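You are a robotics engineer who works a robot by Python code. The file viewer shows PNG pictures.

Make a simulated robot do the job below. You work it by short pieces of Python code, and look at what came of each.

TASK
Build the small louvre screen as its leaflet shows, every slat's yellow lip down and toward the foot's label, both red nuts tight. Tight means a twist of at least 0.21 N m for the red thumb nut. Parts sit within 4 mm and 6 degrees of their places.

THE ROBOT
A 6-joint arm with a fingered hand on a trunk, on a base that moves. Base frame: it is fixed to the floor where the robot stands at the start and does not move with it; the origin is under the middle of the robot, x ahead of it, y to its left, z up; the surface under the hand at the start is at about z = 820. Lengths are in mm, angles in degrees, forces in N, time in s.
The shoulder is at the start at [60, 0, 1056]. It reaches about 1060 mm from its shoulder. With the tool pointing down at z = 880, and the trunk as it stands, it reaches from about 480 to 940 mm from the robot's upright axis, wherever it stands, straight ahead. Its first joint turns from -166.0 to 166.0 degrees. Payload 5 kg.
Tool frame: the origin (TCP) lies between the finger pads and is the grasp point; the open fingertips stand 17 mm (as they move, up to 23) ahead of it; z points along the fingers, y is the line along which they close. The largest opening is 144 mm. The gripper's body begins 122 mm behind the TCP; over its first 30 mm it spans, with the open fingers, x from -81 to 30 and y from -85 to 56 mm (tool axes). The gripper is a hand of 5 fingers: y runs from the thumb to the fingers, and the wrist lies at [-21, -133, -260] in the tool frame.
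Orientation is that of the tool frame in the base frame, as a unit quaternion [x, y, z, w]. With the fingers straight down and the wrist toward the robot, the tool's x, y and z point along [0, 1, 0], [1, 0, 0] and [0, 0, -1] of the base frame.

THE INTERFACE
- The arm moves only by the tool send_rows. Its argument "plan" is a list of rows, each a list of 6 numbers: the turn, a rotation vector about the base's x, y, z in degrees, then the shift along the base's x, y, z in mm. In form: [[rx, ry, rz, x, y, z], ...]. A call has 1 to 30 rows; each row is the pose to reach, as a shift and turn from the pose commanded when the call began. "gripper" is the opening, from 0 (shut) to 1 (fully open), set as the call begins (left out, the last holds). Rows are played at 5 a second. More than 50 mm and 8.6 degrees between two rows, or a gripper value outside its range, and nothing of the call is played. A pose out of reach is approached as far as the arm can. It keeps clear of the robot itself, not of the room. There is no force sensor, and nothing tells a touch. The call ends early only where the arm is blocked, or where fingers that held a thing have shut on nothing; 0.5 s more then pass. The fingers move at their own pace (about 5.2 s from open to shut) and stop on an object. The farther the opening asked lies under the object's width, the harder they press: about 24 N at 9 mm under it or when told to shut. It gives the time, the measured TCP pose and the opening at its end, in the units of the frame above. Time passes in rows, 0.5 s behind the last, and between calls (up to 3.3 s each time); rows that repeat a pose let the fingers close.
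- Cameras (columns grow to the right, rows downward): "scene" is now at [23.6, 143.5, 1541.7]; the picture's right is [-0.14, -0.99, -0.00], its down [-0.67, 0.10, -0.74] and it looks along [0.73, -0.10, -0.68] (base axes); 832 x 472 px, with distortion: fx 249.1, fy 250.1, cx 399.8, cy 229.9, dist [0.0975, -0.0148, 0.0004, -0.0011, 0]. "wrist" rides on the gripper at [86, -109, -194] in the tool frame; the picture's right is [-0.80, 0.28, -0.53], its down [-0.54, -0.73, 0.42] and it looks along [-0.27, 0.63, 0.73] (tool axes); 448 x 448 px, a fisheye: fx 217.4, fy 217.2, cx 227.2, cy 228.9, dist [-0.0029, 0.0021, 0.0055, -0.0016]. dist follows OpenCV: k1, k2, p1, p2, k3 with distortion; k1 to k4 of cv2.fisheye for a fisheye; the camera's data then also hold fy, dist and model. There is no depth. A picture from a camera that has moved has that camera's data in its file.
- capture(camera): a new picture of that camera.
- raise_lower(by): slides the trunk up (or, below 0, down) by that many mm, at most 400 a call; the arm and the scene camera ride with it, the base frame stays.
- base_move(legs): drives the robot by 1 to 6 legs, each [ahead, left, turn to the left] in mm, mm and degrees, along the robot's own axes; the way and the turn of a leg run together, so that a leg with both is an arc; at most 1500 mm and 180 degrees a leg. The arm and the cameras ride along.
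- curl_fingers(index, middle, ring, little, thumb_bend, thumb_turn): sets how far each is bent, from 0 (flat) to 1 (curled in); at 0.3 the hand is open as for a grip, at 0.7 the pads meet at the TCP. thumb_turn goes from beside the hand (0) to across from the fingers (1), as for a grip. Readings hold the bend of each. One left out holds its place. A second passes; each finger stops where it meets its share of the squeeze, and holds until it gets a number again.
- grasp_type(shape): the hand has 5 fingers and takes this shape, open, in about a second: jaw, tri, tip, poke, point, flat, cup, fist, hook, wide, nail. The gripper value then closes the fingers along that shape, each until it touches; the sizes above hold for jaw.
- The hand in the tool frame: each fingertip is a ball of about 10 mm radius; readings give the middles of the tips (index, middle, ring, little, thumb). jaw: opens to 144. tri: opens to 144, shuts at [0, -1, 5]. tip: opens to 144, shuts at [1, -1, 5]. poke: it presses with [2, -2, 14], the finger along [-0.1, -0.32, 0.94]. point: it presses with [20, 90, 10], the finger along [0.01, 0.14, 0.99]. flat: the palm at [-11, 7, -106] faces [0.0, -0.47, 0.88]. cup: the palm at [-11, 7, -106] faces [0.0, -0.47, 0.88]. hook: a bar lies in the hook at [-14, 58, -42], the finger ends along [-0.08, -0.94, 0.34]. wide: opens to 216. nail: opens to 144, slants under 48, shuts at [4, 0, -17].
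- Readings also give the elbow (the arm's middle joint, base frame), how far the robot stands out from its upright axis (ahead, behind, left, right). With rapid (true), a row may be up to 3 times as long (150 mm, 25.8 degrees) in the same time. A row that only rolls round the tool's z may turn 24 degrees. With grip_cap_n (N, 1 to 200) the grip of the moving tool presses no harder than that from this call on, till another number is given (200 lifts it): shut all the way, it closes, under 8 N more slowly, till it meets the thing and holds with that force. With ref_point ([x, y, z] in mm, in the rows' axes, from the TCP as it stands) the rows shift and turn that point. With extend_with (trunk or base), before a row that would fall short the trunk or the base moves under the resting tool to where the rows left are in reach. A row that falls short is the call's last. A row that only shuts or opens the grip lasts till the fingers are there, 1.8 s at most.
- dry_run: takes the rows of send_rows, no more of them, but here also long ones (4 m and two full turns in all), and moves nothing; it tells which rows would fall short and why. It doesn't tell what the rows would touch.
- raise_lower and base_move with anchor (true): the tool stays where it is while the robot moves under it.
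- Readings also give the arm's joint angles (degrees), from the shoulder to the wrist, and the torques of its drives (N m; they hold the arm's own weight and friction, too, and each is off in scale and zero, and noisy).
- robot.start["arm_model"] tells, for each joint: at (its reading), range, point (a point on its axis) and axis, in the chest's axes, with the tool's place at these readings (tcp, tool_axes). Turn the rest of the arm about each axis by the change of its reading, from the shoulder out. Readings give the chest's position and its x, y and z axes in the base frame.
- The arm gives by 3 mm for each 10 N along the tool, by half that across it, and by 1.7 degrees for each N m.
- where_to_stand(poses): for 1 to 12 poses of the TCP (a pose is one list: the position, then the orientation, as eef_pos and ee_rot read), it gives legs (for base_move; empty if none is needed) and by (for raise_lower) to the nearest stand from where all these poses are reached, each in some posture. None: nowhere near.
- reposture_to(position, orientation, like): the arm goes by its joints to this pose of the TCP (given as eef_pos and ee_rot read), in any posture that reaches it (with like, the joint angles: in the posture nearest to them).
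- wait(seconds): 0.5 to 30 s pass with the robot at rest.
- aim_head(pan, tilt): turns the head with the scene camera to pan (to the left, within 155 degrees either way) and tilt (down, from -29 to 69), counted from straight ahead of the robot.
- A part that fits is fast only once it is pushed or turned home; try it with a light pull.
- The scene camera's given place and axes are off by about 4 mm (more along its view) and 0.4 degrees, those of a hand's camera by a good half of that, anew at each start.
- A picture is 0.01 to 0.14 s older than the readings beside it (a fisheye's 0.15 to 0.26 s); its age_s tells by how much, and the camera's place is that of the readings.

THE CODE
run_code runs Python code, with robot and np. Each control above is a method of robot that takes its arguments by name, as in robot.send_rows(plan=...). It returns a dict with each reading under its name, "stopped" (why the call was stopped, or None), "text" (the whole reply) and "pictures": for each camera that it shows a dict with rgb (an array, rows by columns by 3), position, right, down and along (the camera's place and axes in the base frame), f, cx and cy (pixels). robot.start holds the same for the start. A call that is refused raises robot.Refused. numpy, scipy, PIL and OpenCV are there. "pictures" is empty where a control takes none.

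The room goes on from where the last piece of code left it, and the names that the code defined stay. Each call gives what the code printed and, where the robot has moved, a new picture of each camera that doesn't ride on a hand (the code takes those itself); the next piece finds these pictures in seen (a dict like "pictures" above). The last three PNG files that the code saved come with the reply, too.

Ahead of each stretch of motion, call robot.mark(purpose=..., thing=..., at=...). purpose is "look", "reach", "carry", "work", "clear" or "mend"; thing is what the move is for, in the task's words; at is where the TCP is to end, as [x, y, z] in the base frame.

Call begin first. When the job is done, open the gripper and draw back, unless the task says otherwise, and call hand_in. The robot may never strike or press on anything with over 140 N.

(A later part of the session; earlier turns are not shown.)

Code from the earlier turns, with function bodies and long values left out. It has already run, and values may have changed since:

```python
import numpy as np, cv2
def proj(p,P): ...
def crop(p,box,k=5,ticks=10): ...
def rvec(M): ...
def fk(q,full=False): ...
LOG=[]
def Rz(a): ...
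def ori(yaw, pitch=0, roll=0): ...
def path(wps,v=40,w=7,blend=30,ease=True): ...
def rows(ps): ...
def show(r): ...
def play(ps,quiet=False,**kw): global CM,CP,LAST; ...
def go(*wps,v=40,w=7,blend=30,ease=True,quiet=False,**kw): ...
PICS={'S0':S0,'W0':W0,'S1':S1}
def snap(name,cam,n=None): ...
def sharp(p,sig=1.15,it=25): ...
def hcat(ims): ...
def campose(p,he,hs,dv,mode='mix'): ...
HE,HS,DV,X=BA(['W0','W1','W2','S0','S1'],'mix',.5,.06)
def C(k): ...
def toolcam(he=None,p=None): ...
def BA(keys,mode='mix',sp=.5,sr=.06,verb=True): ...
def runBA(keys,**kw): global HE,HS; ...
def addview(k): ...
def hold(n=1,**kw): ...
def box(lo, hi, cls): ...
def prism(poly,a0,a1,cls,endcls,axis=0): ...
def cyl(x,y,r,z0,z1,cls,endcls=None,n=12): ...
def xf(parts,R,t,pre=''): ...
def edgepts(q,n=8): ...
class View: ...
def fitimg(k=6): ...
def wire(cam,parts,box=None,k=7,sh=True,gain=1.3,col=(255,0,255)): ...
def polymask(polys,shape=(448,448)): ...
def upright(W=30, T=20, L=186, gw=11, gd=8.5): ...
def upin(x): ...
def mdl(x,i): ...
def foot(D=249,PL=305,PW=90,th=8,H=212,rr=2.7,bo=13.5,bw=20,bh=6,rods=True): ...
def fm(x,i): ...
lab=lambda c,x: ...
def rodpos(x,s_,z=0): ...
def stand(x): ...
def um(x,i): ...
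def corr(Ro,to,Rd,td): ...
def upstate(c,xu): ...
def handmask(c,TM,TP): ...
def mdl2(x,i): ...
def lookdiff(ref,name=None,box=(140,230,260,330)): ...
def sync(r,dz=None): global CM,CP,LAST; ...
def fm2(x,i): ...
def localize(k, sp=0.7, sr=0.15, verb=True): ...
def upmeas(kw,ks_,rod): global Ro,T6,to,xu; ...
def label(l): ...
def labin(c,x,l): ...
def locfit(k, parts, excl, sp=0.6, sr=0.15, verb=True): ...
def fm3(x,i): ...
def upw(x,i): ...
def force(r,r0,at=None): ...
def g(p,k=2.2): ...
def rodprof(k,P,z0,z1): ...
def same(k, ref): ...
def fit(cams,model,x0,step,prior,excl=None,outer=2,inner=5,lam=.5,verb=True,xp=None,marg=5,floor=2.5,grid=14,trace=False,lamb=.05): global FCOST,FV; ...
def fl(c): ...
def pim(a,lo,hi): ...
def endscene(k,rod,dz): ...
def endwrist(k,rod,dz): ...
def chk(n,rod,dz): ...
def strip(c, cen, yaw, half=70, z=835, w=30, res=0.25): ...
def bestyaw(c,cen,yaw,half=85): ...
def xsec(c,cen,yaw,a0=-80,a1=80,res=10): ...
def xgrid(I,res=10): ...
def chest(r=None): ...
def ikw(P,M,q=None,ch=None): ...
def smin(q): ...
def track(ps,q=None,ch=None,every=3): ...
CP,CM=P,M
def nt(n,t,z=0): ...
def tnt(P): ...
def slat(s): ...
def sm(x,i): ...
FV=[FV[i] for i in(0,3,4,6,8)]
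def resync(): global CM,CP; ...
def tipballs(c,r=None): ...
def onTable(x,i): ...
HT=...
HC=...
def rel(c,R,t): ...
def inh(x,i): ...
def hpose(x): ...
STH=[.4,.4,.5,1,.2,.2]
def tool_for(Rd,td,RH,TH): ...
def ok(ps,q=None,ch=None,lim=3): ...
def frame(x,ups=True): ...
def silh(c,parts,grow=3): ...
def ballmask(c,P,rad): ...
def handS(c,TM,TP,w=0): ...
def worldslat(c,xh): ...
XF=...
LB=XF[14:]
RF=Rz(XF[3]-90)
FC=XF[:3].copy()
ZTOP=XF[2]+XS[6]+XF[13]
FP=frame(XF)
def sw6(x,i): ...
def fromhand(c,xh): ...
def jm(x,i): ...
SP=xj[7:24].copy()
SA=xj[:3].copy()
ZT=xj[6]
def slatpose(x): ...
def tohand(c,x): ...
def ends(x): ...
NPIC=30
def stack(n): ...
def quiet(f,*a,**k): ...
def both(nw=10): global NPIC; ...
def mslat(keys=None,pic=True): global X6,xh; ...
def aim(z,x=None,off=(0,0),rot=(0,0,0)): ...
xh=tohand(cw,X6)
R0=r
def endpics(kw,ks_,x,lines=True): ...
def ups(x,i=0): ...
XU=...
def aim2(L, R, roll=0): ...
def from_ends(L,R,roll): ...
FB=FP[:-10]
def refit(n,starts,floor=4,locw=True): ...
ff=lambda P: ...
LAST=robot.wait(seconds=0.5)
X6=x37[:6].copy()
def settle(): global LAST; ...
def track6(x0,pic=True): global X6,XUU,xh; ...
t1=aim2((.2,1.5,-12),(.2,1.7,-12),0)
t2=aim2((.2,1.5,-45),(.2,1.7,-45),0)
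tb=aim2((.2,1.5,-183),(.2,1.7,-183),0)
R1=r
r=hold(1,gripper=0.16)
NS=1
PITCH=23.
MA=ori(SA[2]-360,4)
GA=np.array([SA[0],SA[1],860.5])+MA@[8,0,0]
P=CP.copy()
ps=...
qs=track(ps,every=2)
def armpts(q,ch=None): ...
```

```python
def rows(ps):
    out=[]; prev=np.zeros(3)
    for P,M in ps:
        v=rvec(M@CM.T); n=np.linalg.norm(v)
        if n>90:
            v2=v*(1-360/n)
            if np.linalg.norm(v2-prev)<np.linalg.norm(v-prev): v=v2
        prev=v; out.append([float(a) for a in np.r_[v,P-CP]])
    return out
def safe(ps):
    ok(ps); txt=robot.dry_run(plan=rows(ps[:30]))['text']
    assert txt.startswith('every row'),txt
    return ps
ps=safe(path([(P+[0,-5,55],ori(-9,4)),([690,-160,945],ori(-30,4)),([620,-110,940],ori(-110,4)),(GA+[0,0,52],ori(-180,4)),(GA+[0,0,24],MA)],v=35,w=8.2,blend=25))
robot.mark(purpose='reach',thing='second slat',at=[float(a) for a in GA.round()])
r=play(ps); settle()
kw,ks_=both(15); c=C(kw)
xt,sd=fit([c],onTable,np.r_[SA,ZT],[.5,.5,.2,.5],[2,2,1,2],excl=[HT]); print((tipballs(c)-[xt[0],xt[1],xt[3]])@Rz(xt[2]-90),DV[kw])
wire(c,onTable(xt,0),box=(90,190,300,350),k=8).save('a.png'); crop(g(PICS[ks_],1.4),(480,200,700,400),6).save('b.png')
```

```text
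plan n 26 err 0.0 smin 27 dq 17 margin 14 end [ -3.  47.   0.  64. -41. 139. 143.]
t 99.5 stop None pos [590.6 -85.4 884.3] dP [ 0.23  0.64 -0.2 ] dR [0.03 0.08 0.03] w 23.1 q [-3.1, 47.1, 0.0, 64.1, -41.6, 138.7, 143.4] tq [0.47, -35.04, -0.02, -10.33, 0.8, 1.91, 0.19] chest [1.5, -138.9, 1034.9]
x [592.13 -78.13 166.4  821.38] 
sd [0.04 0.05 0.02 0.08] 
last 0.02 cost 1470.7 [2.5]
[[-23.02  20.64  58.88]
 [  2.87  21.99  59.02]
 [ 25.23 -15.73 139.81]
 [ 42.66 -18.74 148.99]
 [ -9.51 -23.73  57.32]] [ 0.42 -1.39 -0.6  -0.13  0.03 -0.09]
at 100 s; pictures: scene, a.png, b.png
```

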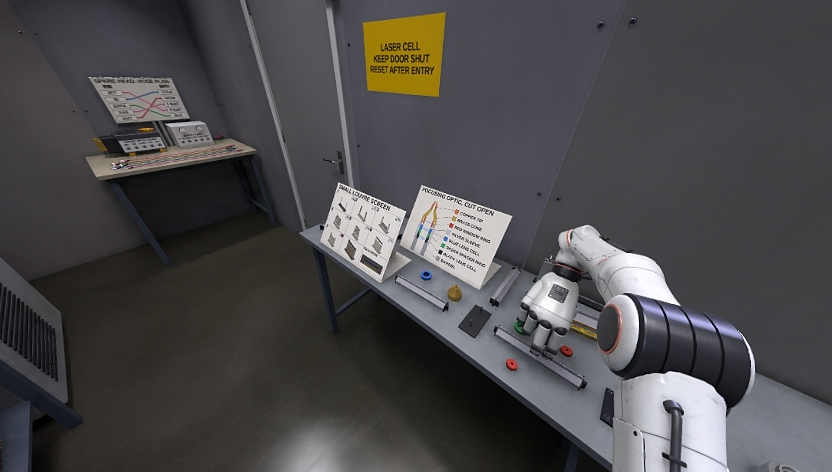

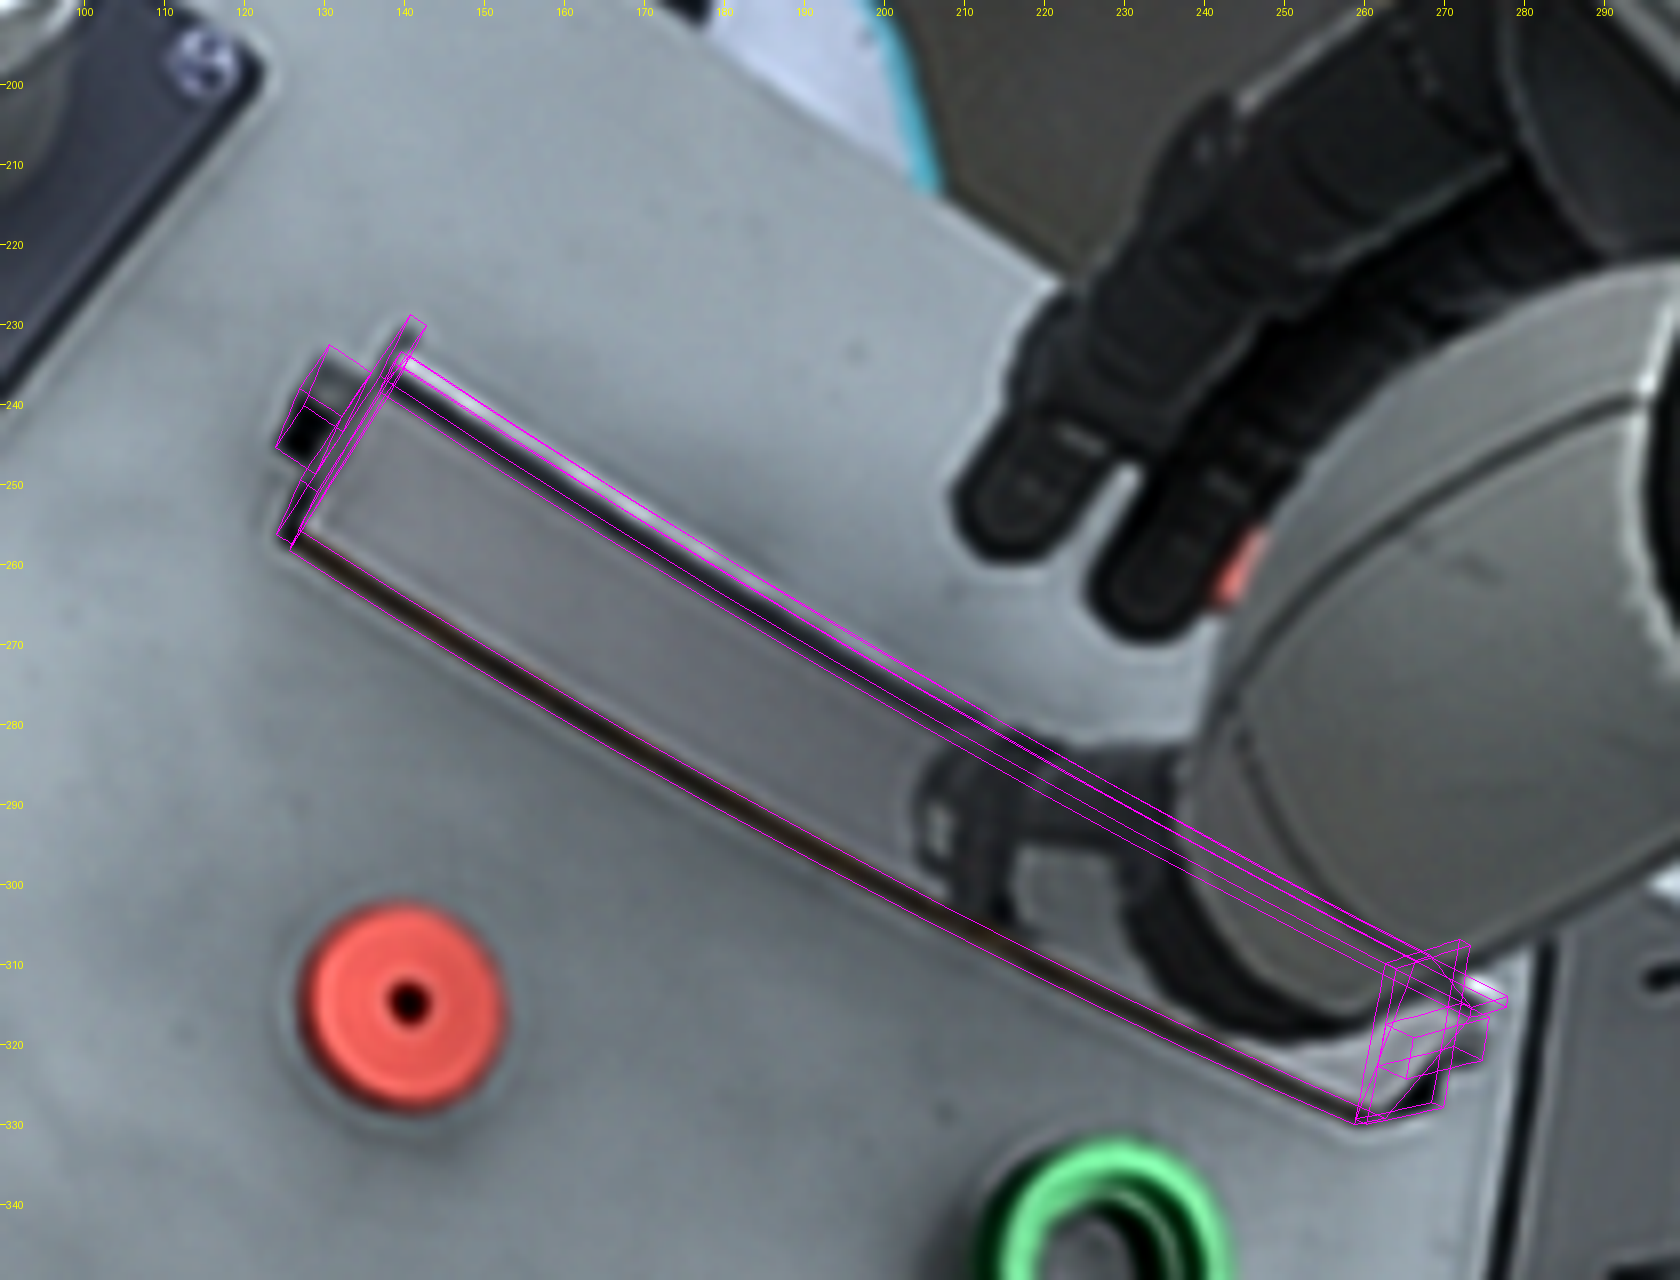

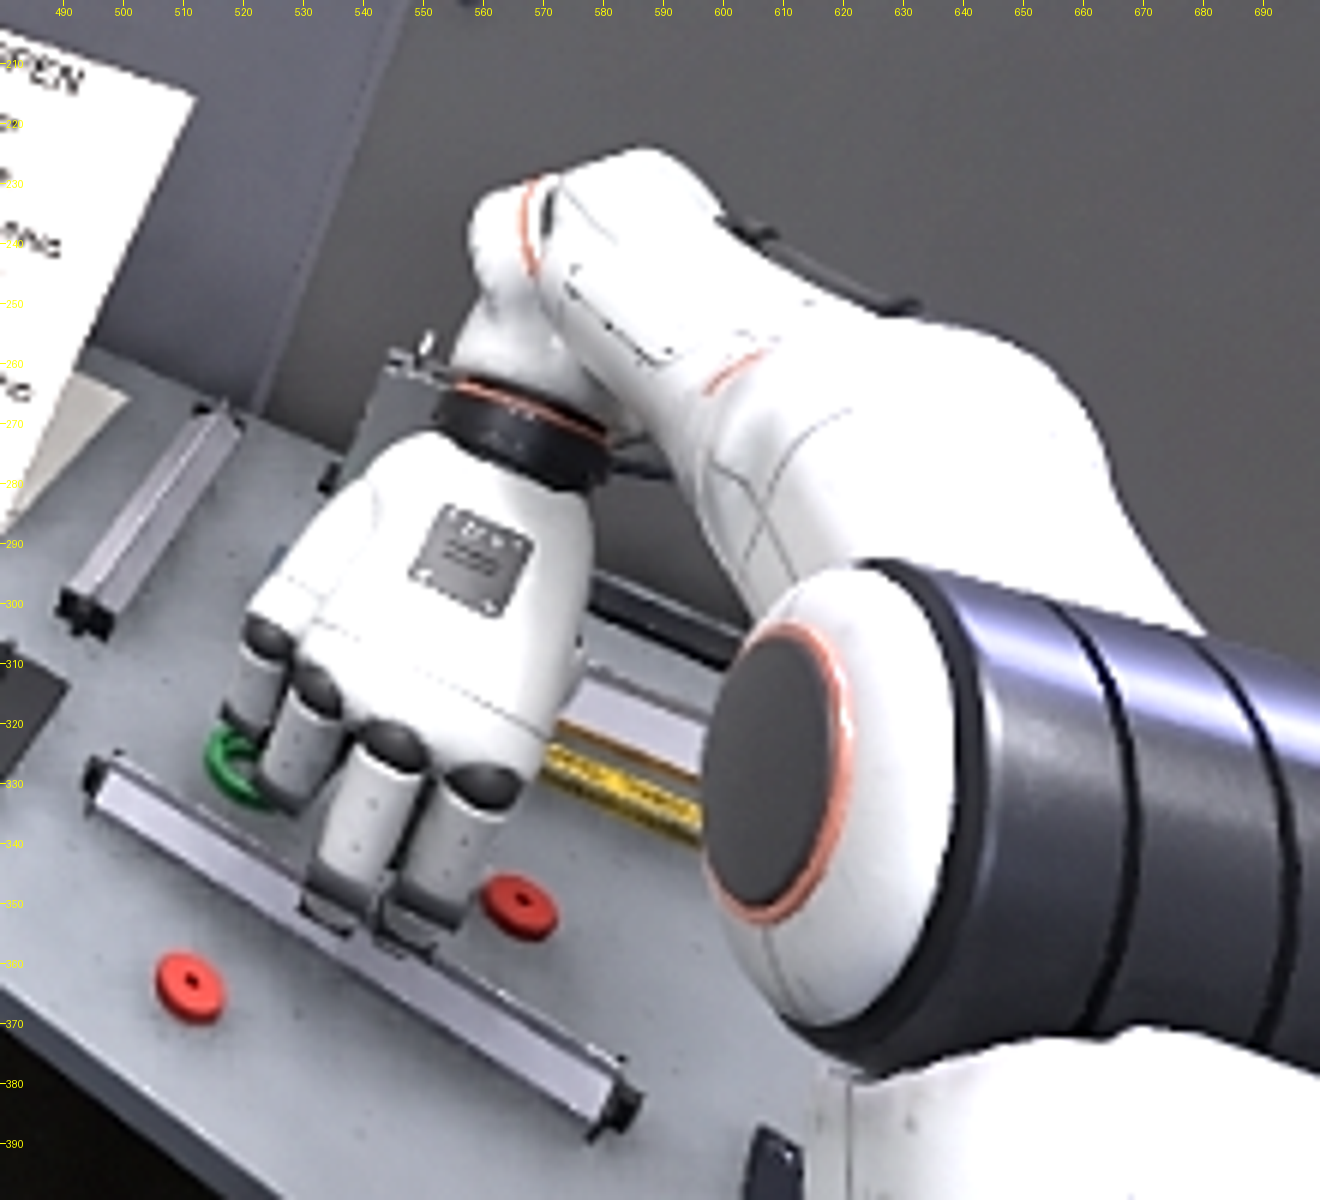

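```python
def grasp_slat(c,xt,xoff=8,h=37.6):
    global R0,xh
    Rs=Rz(xt[2]-90); Md=ori(xt[2],4); Pd=np.array([xt[0],xt[1],xt[3]])+Rs@[-xoff,.6,h]
    P1,M1=corr(c['TM'],c['TP'],Md,Pd)
    r=go((P1+[0,0,12],M1),(P1,M1),v=9,blend=3); R0=r
    r=hold(1,gripper=0.0); print(r['fingertips'],force(r,R0))
    xh=np.array([-xoff,-1.5,18.5,5,0,0.])
def inhand(pic=True,n=10):
    global xh,NPIC
    NPIC+=1; w=snap('W%d'%NPIC,'wrist',n); tc=toolcam(p=w); best=None
    for dy in(0,-2.5,2.5):
        x,sd=fit([tc],inh,xh+[0,0,0,0,0,dy],STH,[3,3,1,3,1,5],excl=[HC],verb=False,floor=4,xp=xh); c=np.mean(np.log(1+((FV[0].Y-FV[0].syn)**2).mean(1)/16))
        if best is None or c<best[0]: best=(c,x)
    xh=best[1]; print('xh',xh,round(best[0],3))
    if pic: wire(tc,inh(xh,0)[1:],box=(100,195,315,345),k=7).save('a.png')
grasp_slat(c,xt)
robot.mark(purpose='carry',thing='second slat',at=[789,-178,897])
r=go((CP+[0,0,30],None),v=10)
inhand()
```

```text
t 101.2 stop None pos [589.8 -83.7 859.1] dP [ 0.43  0.69 -0.25] dR [-0.07  0.14  0.34] w 23.1 q [-3.3, 48.3, 0.0, 65.6, -38.1, 133.6, 146.4] tq [0.23, -35.1, -0.01, -10.27, 0.8, 2.04, 0.2] chest [1.5, -138.9, 1034.9]
t 102.9 stop None pos [589.8 -83.6 859.1] dP [ 0.43  0.79 -0.25] dR [0.   0.05 0.33] w 0.0 q [-3.3, 48.3, 0.0, 65.6, -38.0, 133.5, 146.4] tq [0.16, -34.57, 0.14, -10.89, 0.61, 2.03, 0.21] chest [1.5, -138.9, 1034.9]
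[[12.7, 7.0, 6.1], [-11.1, 7.3, 5.4], [-34.9, -10.9, -84.9], [-50.3, -10.7, -94.5], [-0.1, -11.2, 3.3]] [-0.36  0.55 -0.61]
t 104.3 stop None pos [589.  -85.2 890.1] dP [-0.37 -0.81  0.75] dR [-0.02  0.05 -0.22] w 0.0 q [-3.2, 46.4, 0.0, 64.6, -41.3, 138.7, 143.7] tq [-0.31, -34.93, -0.1, -11.06, 0.66, 2.16, 0.25] chest [1.5, -138.9, 1034.9]
xh [-8.11 -3.26 16.72  7.43 -0.79 -2.35] 0.239
at 104 s; pictures: scene, a.png
```

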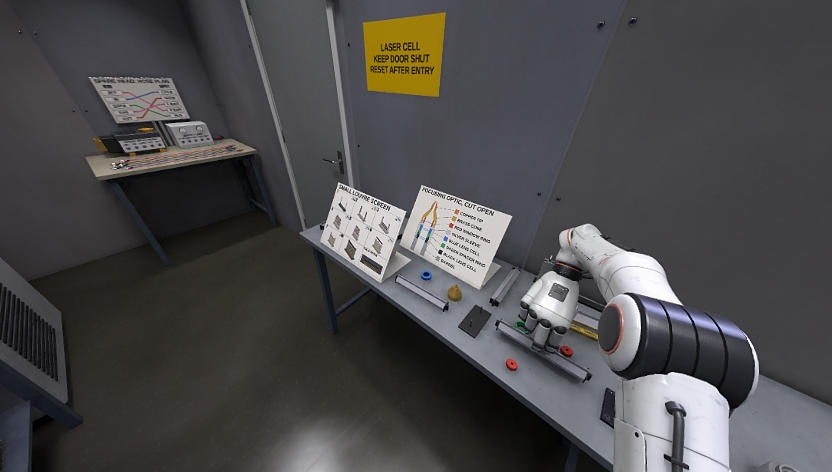

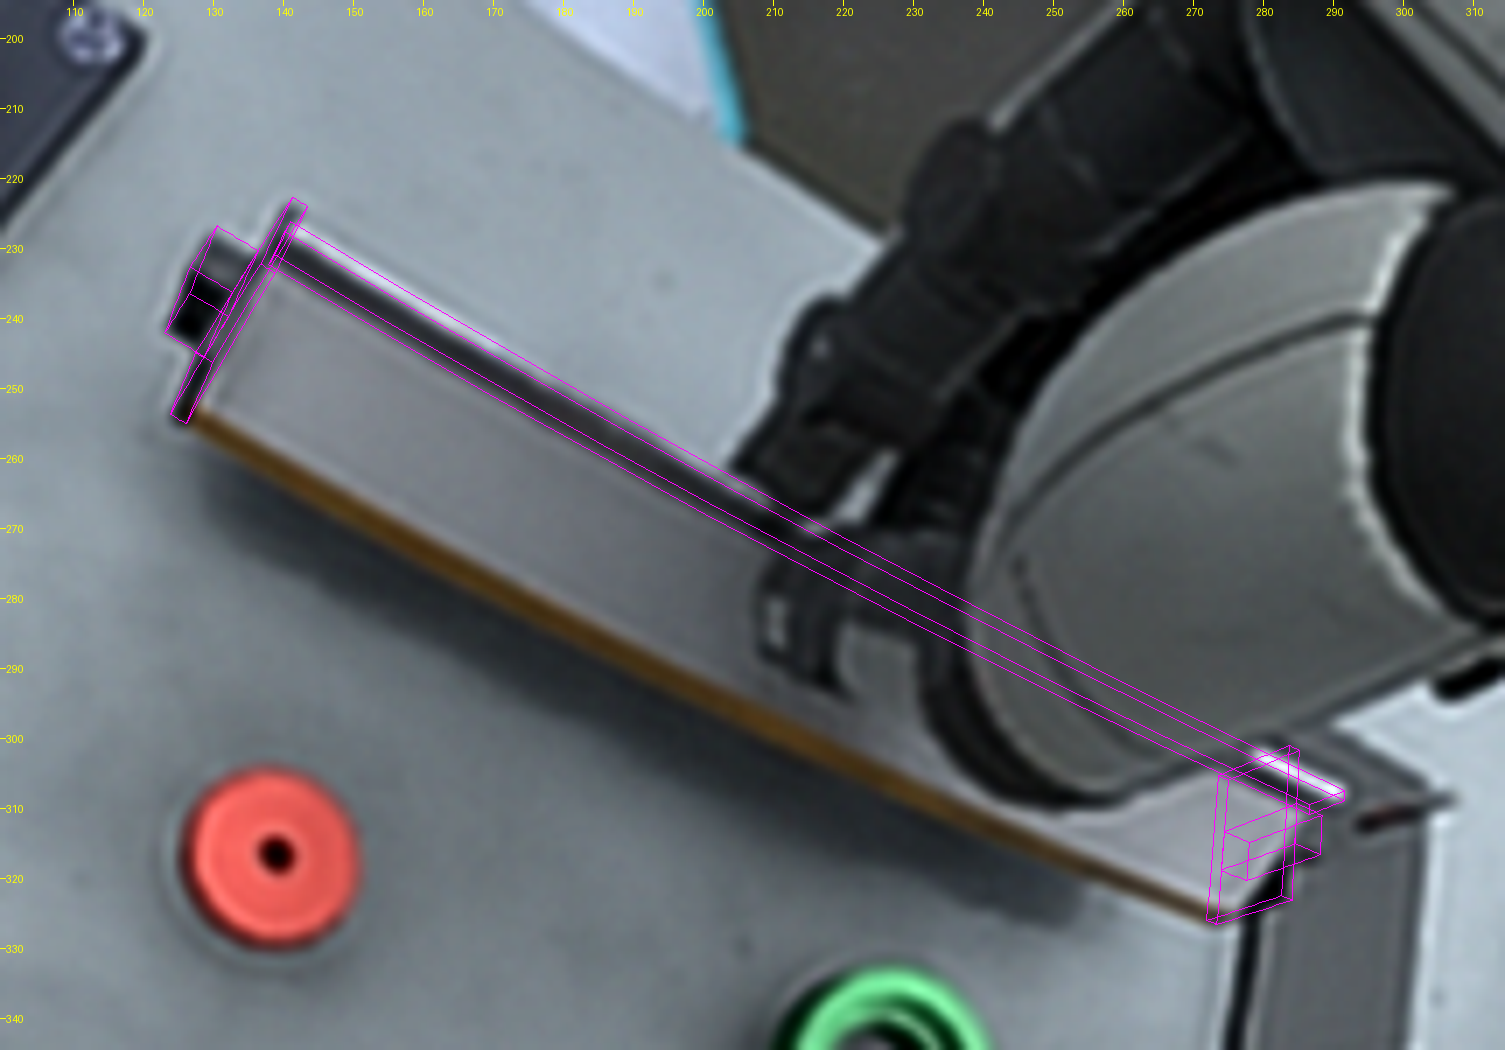

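```python
def over(z,off=(.2,1.6)):
    RH,TH=hpose(xh); return tool_for(RF,np.r_[FC[:2],ZTOP+z]+RF@[off[0],off[1],0],RH,TH)
SREF='S30'
def refit(n,starts,floor=4,locw=True):
    kw,ks_='W%d'%n,'S%d'%n; cw=C(kw)
    if SREF: same(ks_,SREF)
    else: cs=C(ks_); locfit(ks_,FB,handS(cs,cw['TM'],cw['TP'])|silh(cs,sw6(starts[0],0)+FP[-10:]+stack(NS),2)|labin(cs,XF,LB),verb=False)
    cs=C(ks_); hs_=handS(cs,cw['TM'],cw['TP']); out=[]
    locfit(kw,FP,HC|silh(cw,sw6(starts[0],0)+stack(NS),4)|labin(cw,XF,LB),verb=False); cw=C(kw)
    for x0 in starts:
        ex=[HC,hs_]
        if NS: ex=[e|(silh(c,stack(NS),2)&~silh(c,sw6(x0,0),1)) for c,e in zip((cw,cs),ex)]
        x,sd=fit([cw,cs],lambda x,i:sw6(x[:6],i)+ups(x[6:]),np.r_[x0,XU],[.4,.4,.4,1,.2,.2]+[.4,.4,1]*2,[5,5,5,8,3,3]+[1,1,1]*2,excl=ex,verb=False,floor=floor,outer=2,inner=6)
        print(n,*ends(x[:6]),'roll',x[3].round(1),'ups',x[6:],'cost',round(FCOST),'dv',DV[kw]); out.append((FCOST,x))
    return min(out,key=lambda a:a[0])[1]
def stack(n): return sum([xf(slat(SP),RF,FC+RF@[0,1.5,2+PITCH*i]) for i in range(n)],[])
P1,M1=over(34)
ps=safe(path([([592,-88,922],ori(-181,4)),([620,-110,945],ori(-110,4)),([655,-145,1060],ori(-42,4)),(P1+[-50,0,8],ori(-12,6)),(P1,M1),over(8)],v=36,w=8.2,blend=14))
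r=play(ps); settle(); R0=LAST
track6(from_ends((.2,1.6,8),(.2,1.6,8),0))
```

```text
plan n 26 err 0.0 smin 30 dq 17 margin 11 end [  4.  19.   0.  83. -13.  38.  -4.]
t 110.0 stop None pos [ 788.4 -179.6 1063.7] dP [-1.83 -1.22  0.58] dR [-0.02 -0.08 -0.03] w 0.0 q [4.4, 19.1, 0.0, 83.7, -13.4, 37.9, -3.4] tq [-0.32, -32.08, 0.05, -16.59, 0.08, -2.22, 0.26] chest [1.3, -139.2, 1034.9]
44 [0.99 1.29 8.07] [0.99 0.57 7.76] roll -0.6 ups [-0.09  0.02  0.71  0.11  0.21 -1.23] cost 3115 dv [ 0.05 -0.53  0.15  0.02 -0.05 -0.1 ]
xh [-8.09 -3.17 17.29  8.18 -0.71 -2.35]
at 111 s; pictures: scene, b.png
```

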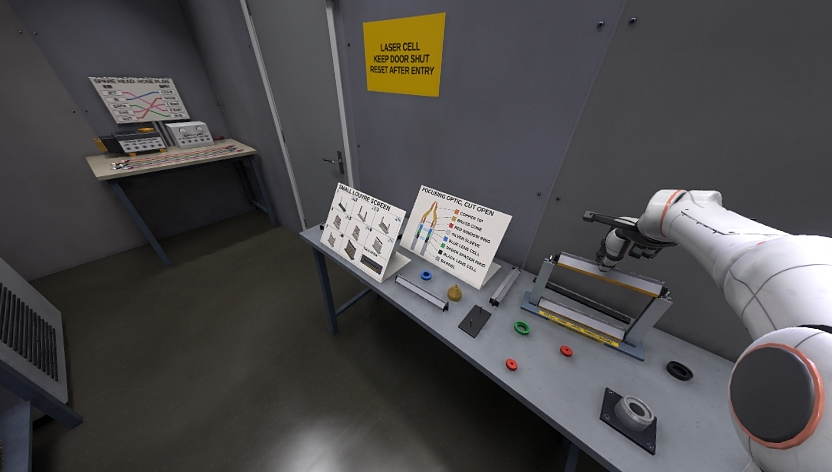

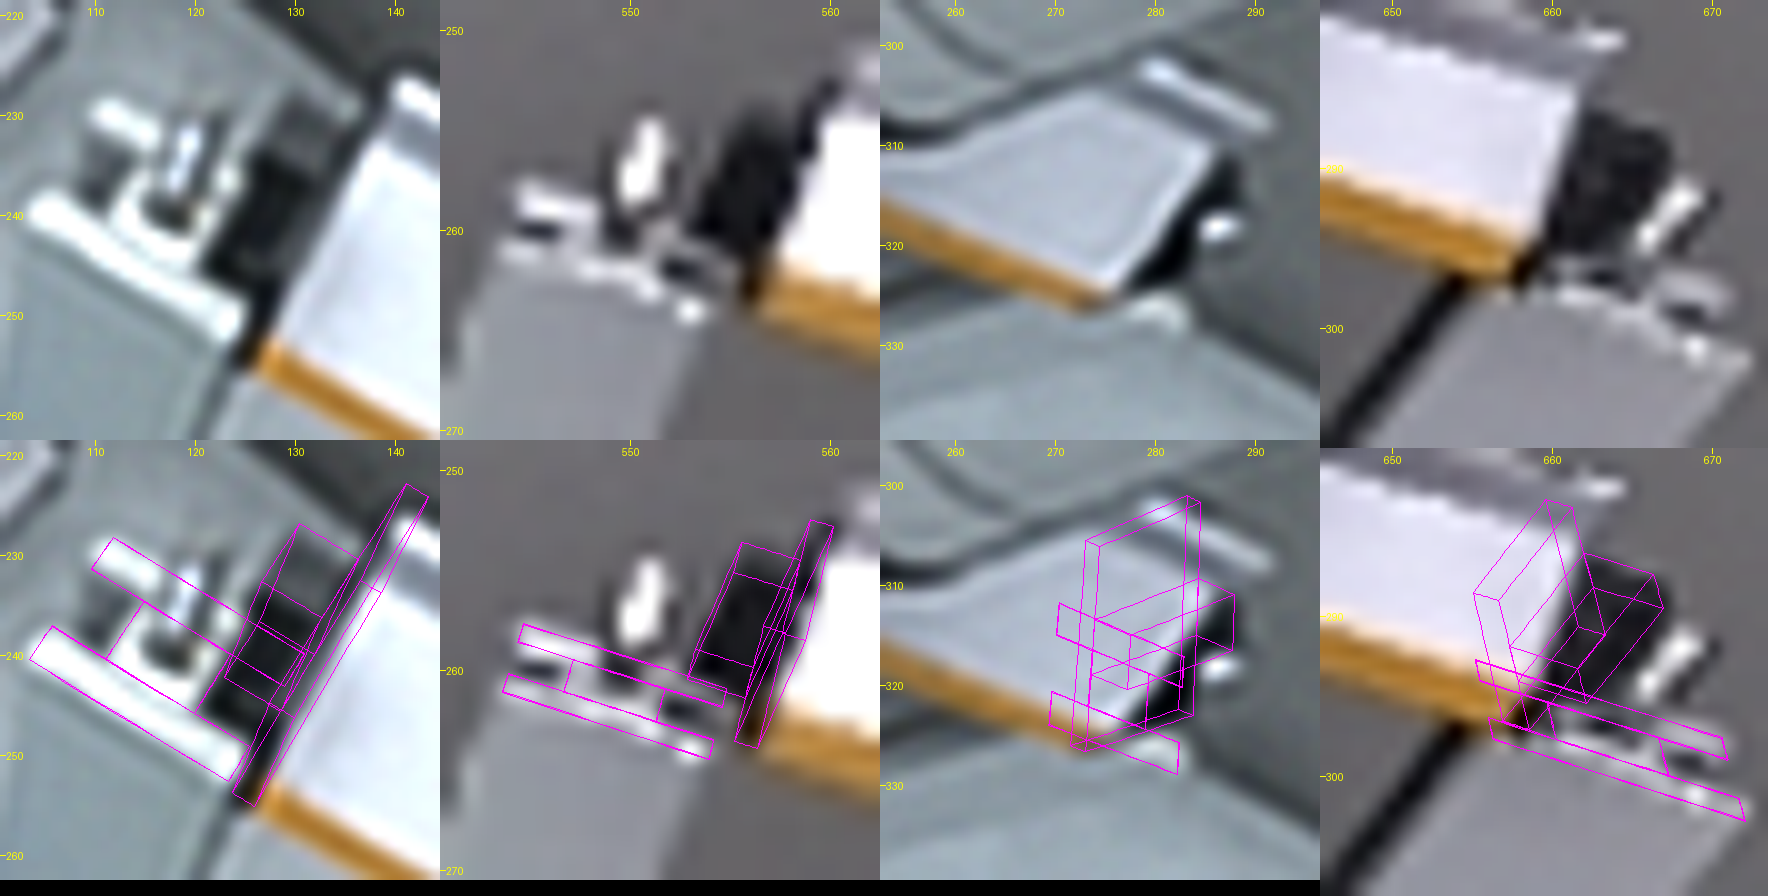

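```python
def tgt(z,dl=(0,0),dr=(0,0),tilt=0):
    xm=(XUU[0]+XUU[3])/2+.1
    return aim2((xm+dl[0],1.25+XUU[1]+dl[1],z-tilt),(xm+dr[0],1.35+XUU[4]+dr[1],z+tilt),0)
def enter(**k):
    r=play([tgt(z,**k) for z in(6,4,2,0,-2.5)]); settle(); print(force(LAST,R0))
    track6(from_ends((.2,1.3,-2.5),(.2,1.6,-2.5),0))
enter()
```

```text
t 111.9 stop None pos [ 791.  -177.7 1051.8] dP [ 0.63 -0.25 -0.91] dR [-0.09 -0.11 -0.21] w 0.0 q [4.1, 19.1, 0.0, 85.5, -13.3, 35.2, -1.9] tq [0.2, -31.24, 0.05, -16.6, 0.24, -2.26, 0.18] chest [1.3, -139.2, 1034.9]
[-0.24 -0.23 -0.68]
45 [-0.42  3.02 -2.73] [-0.43  1.   -3.08] roll -0.1 ups [-0.12  0.16  0.57  0.13  0.24 -1.79] cost 3167 dv [ 0.21 -0.45 -0.46 -0.12 -0.06 -0.09]
xh [-8.26 -3.43 16.43  8.27 -0.56 -1.92]
at 112 s; pictures: scene, b.png
```

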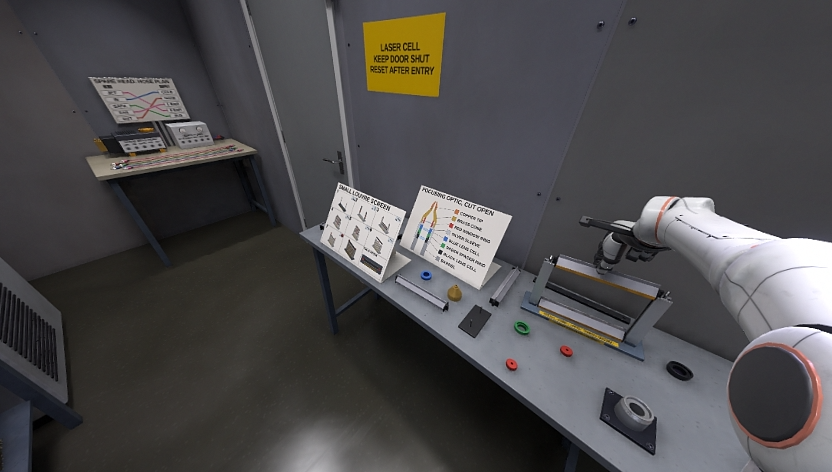

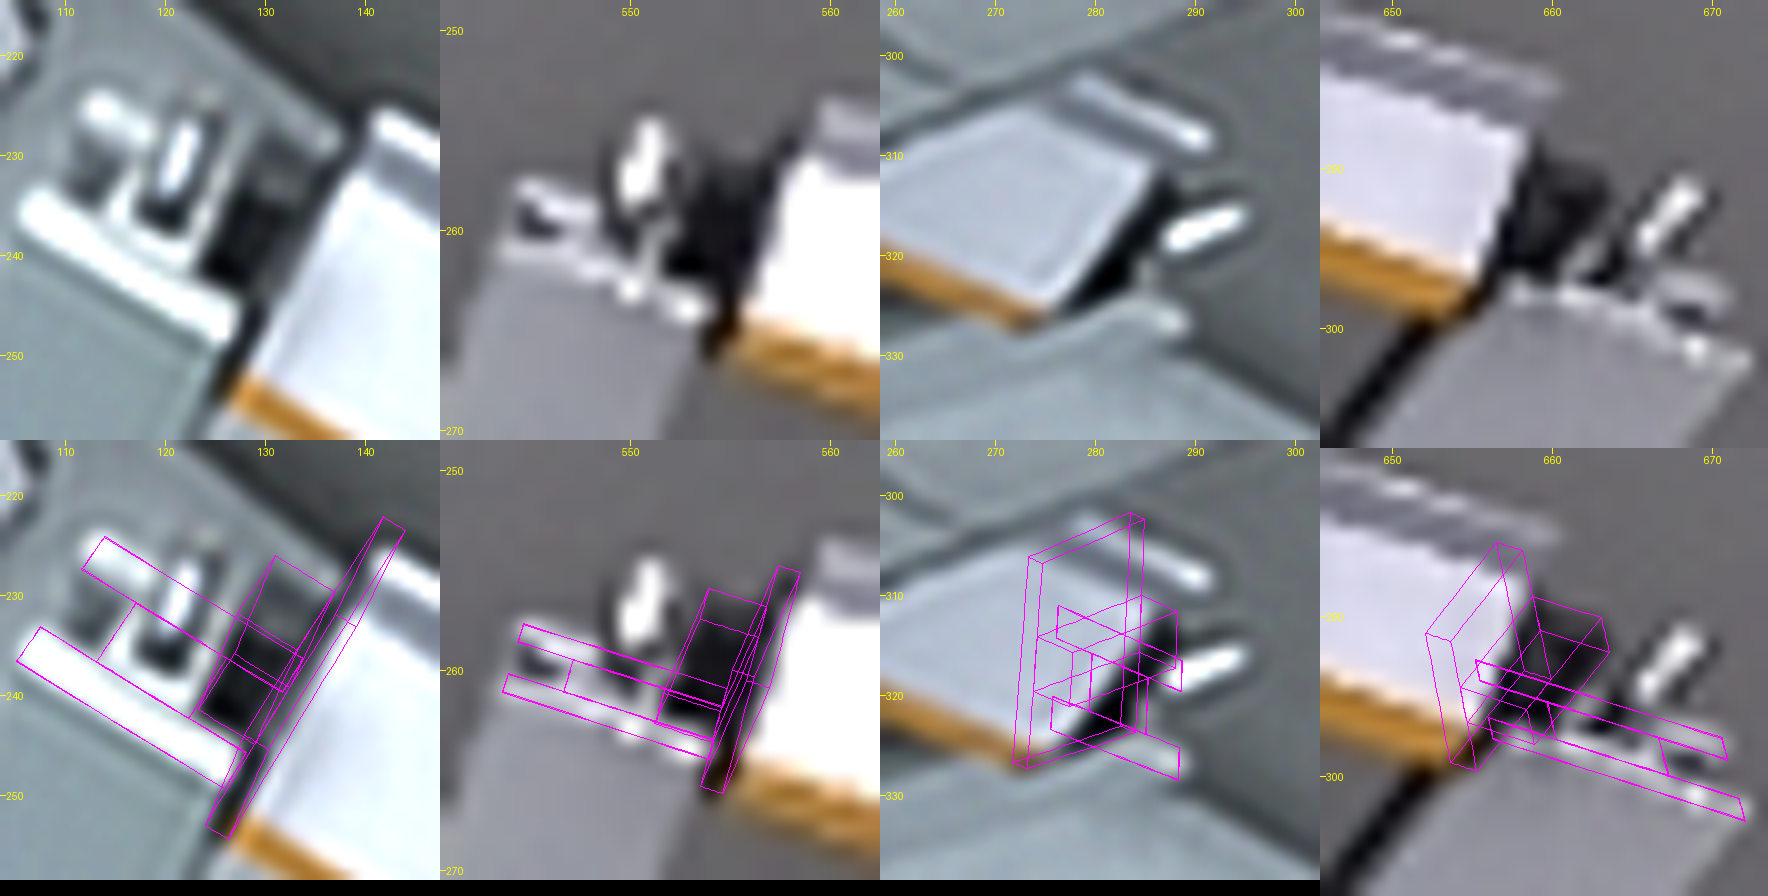

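```python
def tgt(z,dl=(0,0),dr=(0,0),tilt=0):
    xm=(XUU[0]+XUU[3])/2+.1
    return aim2((xm+dl[0],1.8+XUU[1]+dl[1],z-tilt),(xm+dr[0],1.2+XUU[4]+dr[1],z+tilt),0)
def lower():
    global xh
    zs=-182.5+PITCH*NS; x0=xh.copy(); Pm,Mm=tgt(-10); 
    z1=max(-16,zs+4)
    if z1<-5:
        r=go((Pm+[0,0,z1+10],Mm),v=5,ease=False); F=force(r,R0)
        tc=toolcam(p=snap('tmp','wrist',6)); x,sd=fit([tc],inh,xh,STH,[3,3,.5,2,4,.3],excl=[HC],verb=False,floor=4); print('force',F,'shift in hand',x-x0)
        assert F[2]<1.8 and abs(x[4]-x0[4])<2,'caught'
    if zs+5<z1: go((Pm+[0,0,zs+5+10],Mm),v=16)
    R1=LAST
    r=go((Pm+[0,0,zs-1+10],Mm),v=3,ease=False); print('seat force',force(r,R1)); settle()
    track6(from_ends((.2,1.8,zs),(.2,1.3,zs),0),pic=False)
    hcat([wire(C('W%d'%NPIC),sw6(X6,0)[1:],k=5),wire(C('S%d'%NPIC),sw6(X6,0)[1:],k=6)]).save('a.png')
lower()
```

```text
t 113.5 stop None pos [ 789.8 -178.9 1038.8] dP [-0.09 -1.02 -0.81] dR [-0.01  0.14 -0.1 ] w 0.0 q [4.4, 19.5, 0.0, 86.7, -11.9, 33.2, -2.8] tq [0.06, -31.85, -0.31, -16.24, 0.19, -2.2, 0.21] chest [1.3, -139.2, 1034.9]
force [-0.36 -0.32 -0.23] shift in hand [ 0.05  0.18  0.27  0.08 -0.78  0.46]
t 115.9 stop None pos [ 790.7 -179.2  904.4] dP [ 0.81 -1.32  3.29] dR [ 0.22 -0.12 -0.17] w 0.0 q [4.4, 26.9, 0.0, 96.1, -11.2, 13.7, 7.1] tq [-1.76, -28.16, -0.03, -11.89, 0.24, -1.57, 0.13] chest [1.0, -139.3, 1035.0]
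t 116.5 stop None pos [ 790.9 -179.2  904. ] dP [ 1.01 -1.32  8.89] dR [ 0.12 -0.36 -0.17] w 0.0 q [4.4, 27.0, 0.0, 96.3, -11.4, 13.1, 7.6] tq [-0.7, -21.83, 0.11, -8.29, 0.06, -0.51, 0.08] chest [1.2, -138.5, 1035.6]
seat force [-0.96  0.73  8.11]
46 [  -0.87    2.96 -146.44] [  -1.19    1.85 -158.39] roll -1.9 ups [-0.32 -0.08  0.26 -1.31 -0.53 -0.74] cost 4094 dv [-0.04 -0.55 -1.34  0.04  0.01 -0.14]
xh [-7.03 -3.16 16.98 10.51  2.08 -1.64]
at 117 s; pictures: scene, a.png
```

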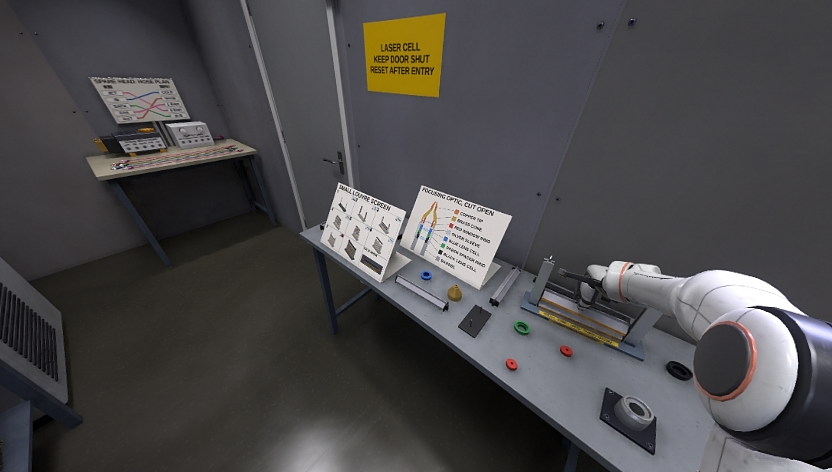

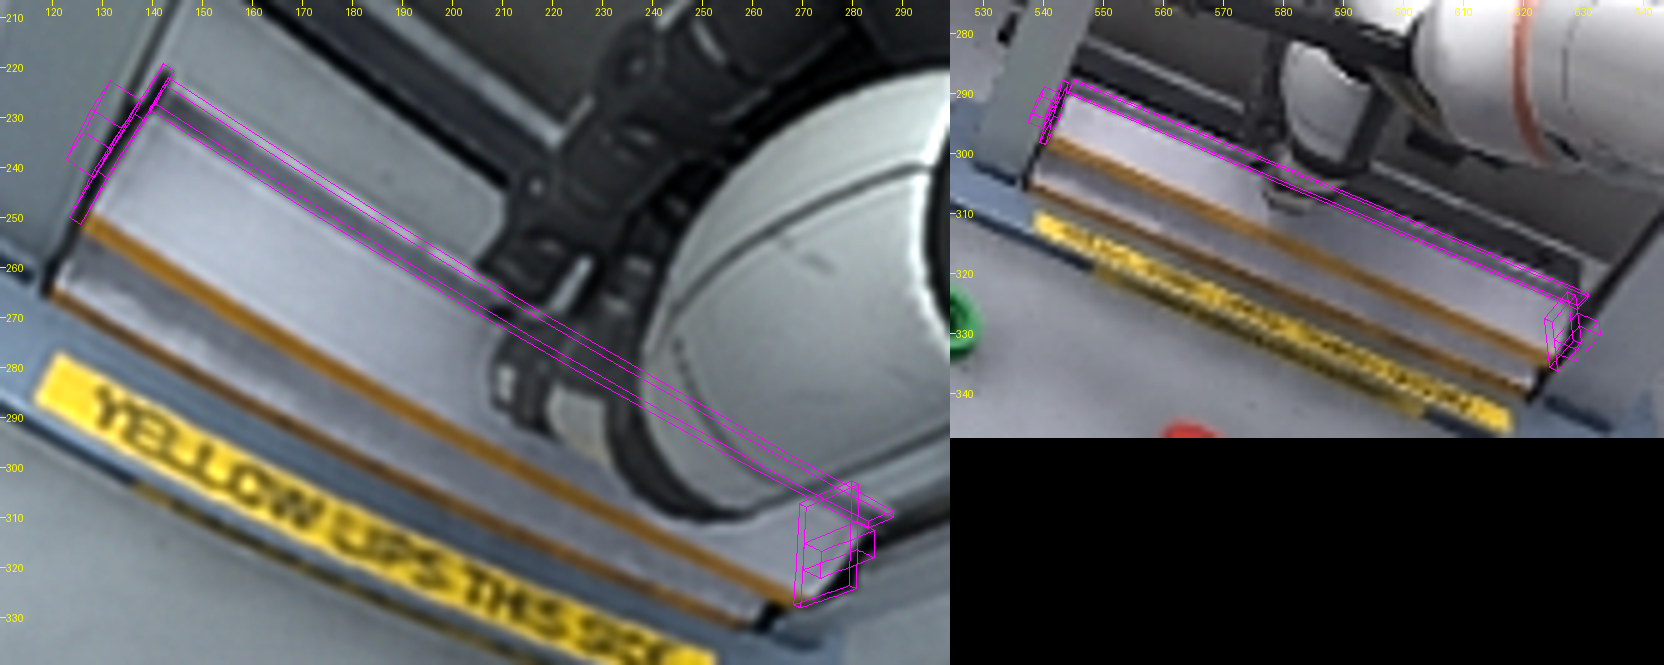

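```python
print(SP, X6, XUU, xh)
kw,ks_=both()
cw,cs=C(kw),C(ks_)
crop(g(sharp(cw),1.5),(60,120,400,448),3).save('a.png')
u=proj(cs,FC+[0,0,60])[0].astype(int)
crop(g(cs,1.5),(u[0]-80,u[1]-70,u[0]+80,u[1]+70),7).save('b.png')
```

```text
[107.29   2.95  16.92  20.96   4.52   7.62   0.    20.98   1.08  27.35  36.65  15.28  13.24  18.06   8.72   4.     8.73] [   0.02    3.07 -152.46   -1.92    3.01   -0.23] [-0.32 -0.08  0.26 -1.31 -0.53 -0.74] [-7.03 -3.16 16.98 10.51  2.08 -1.64]
at 117 s; pictures: a.png, b.png
```

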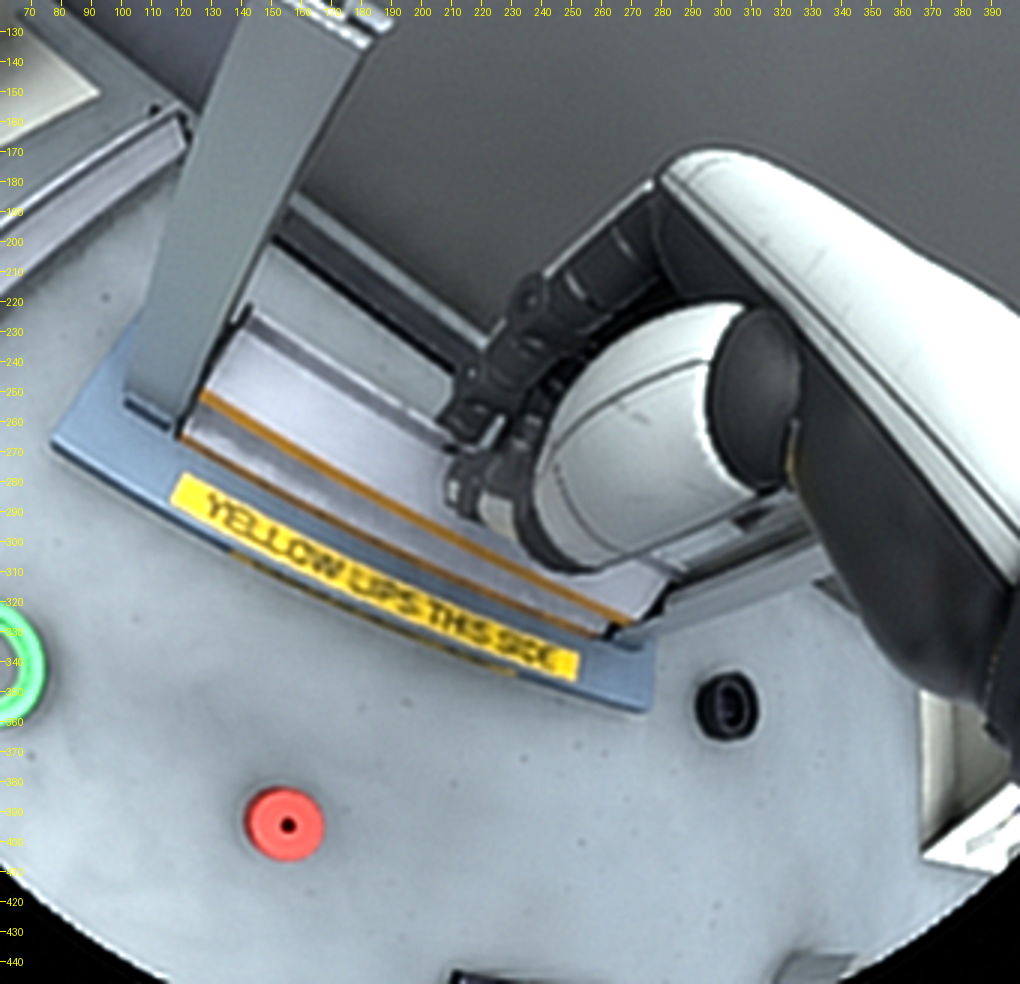

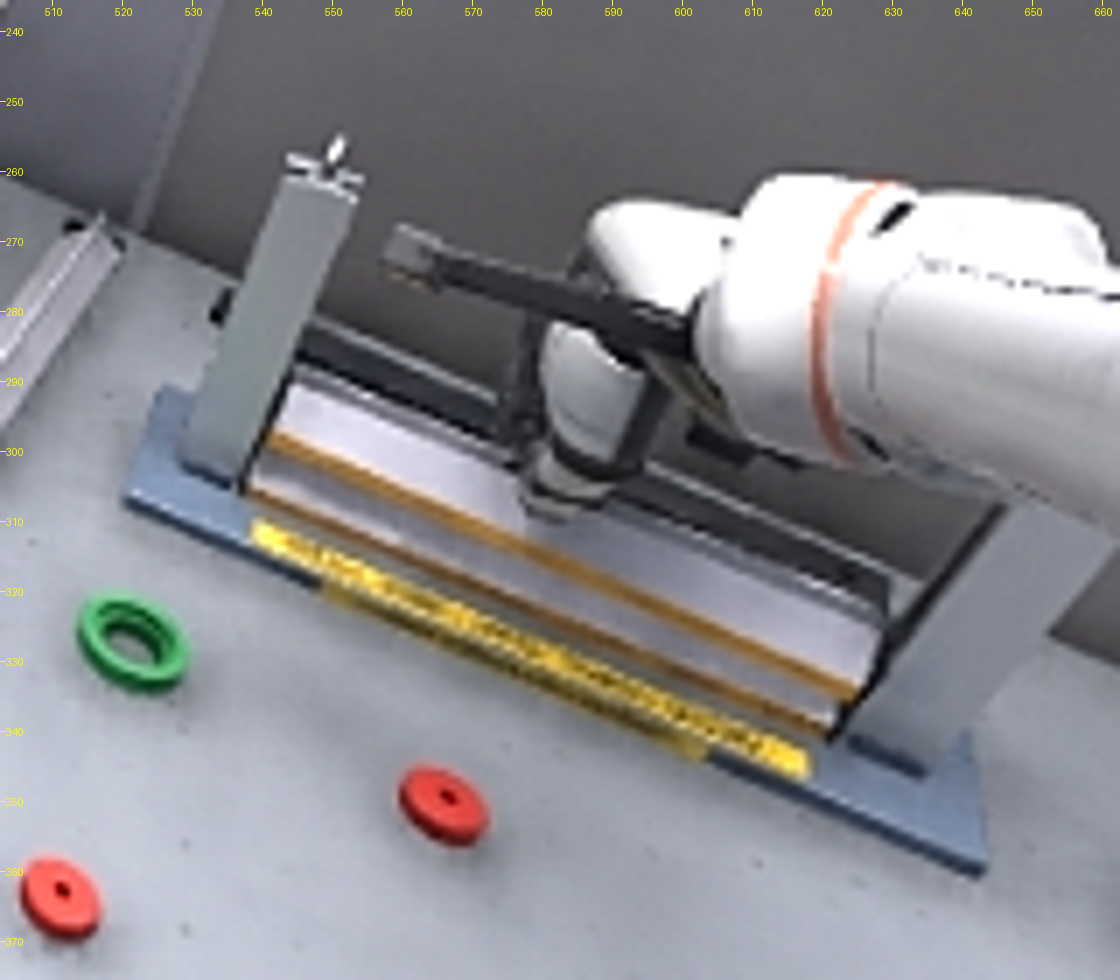

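```python
print(list(PICS.keys())[-40:])
w=snap('tmp','wrist',30); cw2=dict(cw); cw2['rgb']=w['rgb']
ps=sw6(X6,0)
a=crop(g(sharp(cw2),1.6),(105,210,165,280),12); b=wire(cw2,ps+stack(1),box=(105,210,165,280),k=12,gain=1.6)
hcat([a,b]).save('a.png')
a=crop(g(sharp(cw2),1.6),(245,290,305,350),12); b=wire(cw2,ps+stack(1),box=(245,290,305,350),k=12,gain=1.6)
hcat([a,b]).save('b.png')
print(force(LAST,R0))
for P,M,r in LOG[-6:]: print(P,r['eef_pos'],r['joint torques'],r['joint angles'])
```

```text
['W26', 'S26', 'W27', 'W28', 'W29', 'W30', 'S30', 'W31', 'S31', 'W32', 'S32', 'W33', 'S33', 'W34', 'S34', 'W35', 'S35', 'W36', 'S36', 'W37', 'S37', 'W38', 'S38', 'W39', 'S39', 'W40', 'S40', 'W41', 'S41', 'W42', 'S42', 'W43', 'W44', 'S44', 'W45', 'S45', 'W46', 'S46', 'W47', 'S47']
[-0.13 -1.65 12.98]
[589.37 -84.39 889.35] [589.0, -85.2, 890.1] [-0.31, -34.93, -0.1, -11.06, 0.66, 2.16, 0.25] [-3.2, 46.4, 0.0, 64.6, -41.3, 138.7, 143.7]
[ 790.23 -178.38 1063.12] [788.4, -179.6, 1063.7] [-0.32, -32.08, 0.05, -16.59, 0.08, -2.22, 0.26] [4.4, 19.1, 0.0, 83.7, -13.4, 37.9, -3.4]
[ 790.37 -177.45 1052.71] [791.0, -177.7, 1051.8] [0.2, -31.24, 0.05, -16.6, 0.24, -2.26, 0.18] [4.1, 19.1, 0.0, 85.5, -13.3, 35.2, -1.9]
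[ 789.89 -177.88 1039.61] [789.8, -178.9, 1038.8] [0.06, -31.85, -0.31, -16.24, 0.19, -2.2, 0.21] [4.4, 19.5, 0.0, 86.7, -11.9, 33.2, -2.8]
[ 789.89 -177.88  901.11] [790.7, -179.2, 904.4] [-1.76, -28.16, -0.03, -11.89, 0.24, -1.57, 0.13] [4.4, 26.9, 0.0, 96.1, -11.2, 13.7, 7.1]
[ 789.89 -177.88  895.11] [790.9, -179.2, 904.0] [-0.7, -21.83, 0.11, -8.29, 0.06, -0.51, 0.08] [4.4, 27.0, 0.0, 96.3, -11.4, 13.1, 7.6]
at 117 s; pictures: a.png, b.png
```

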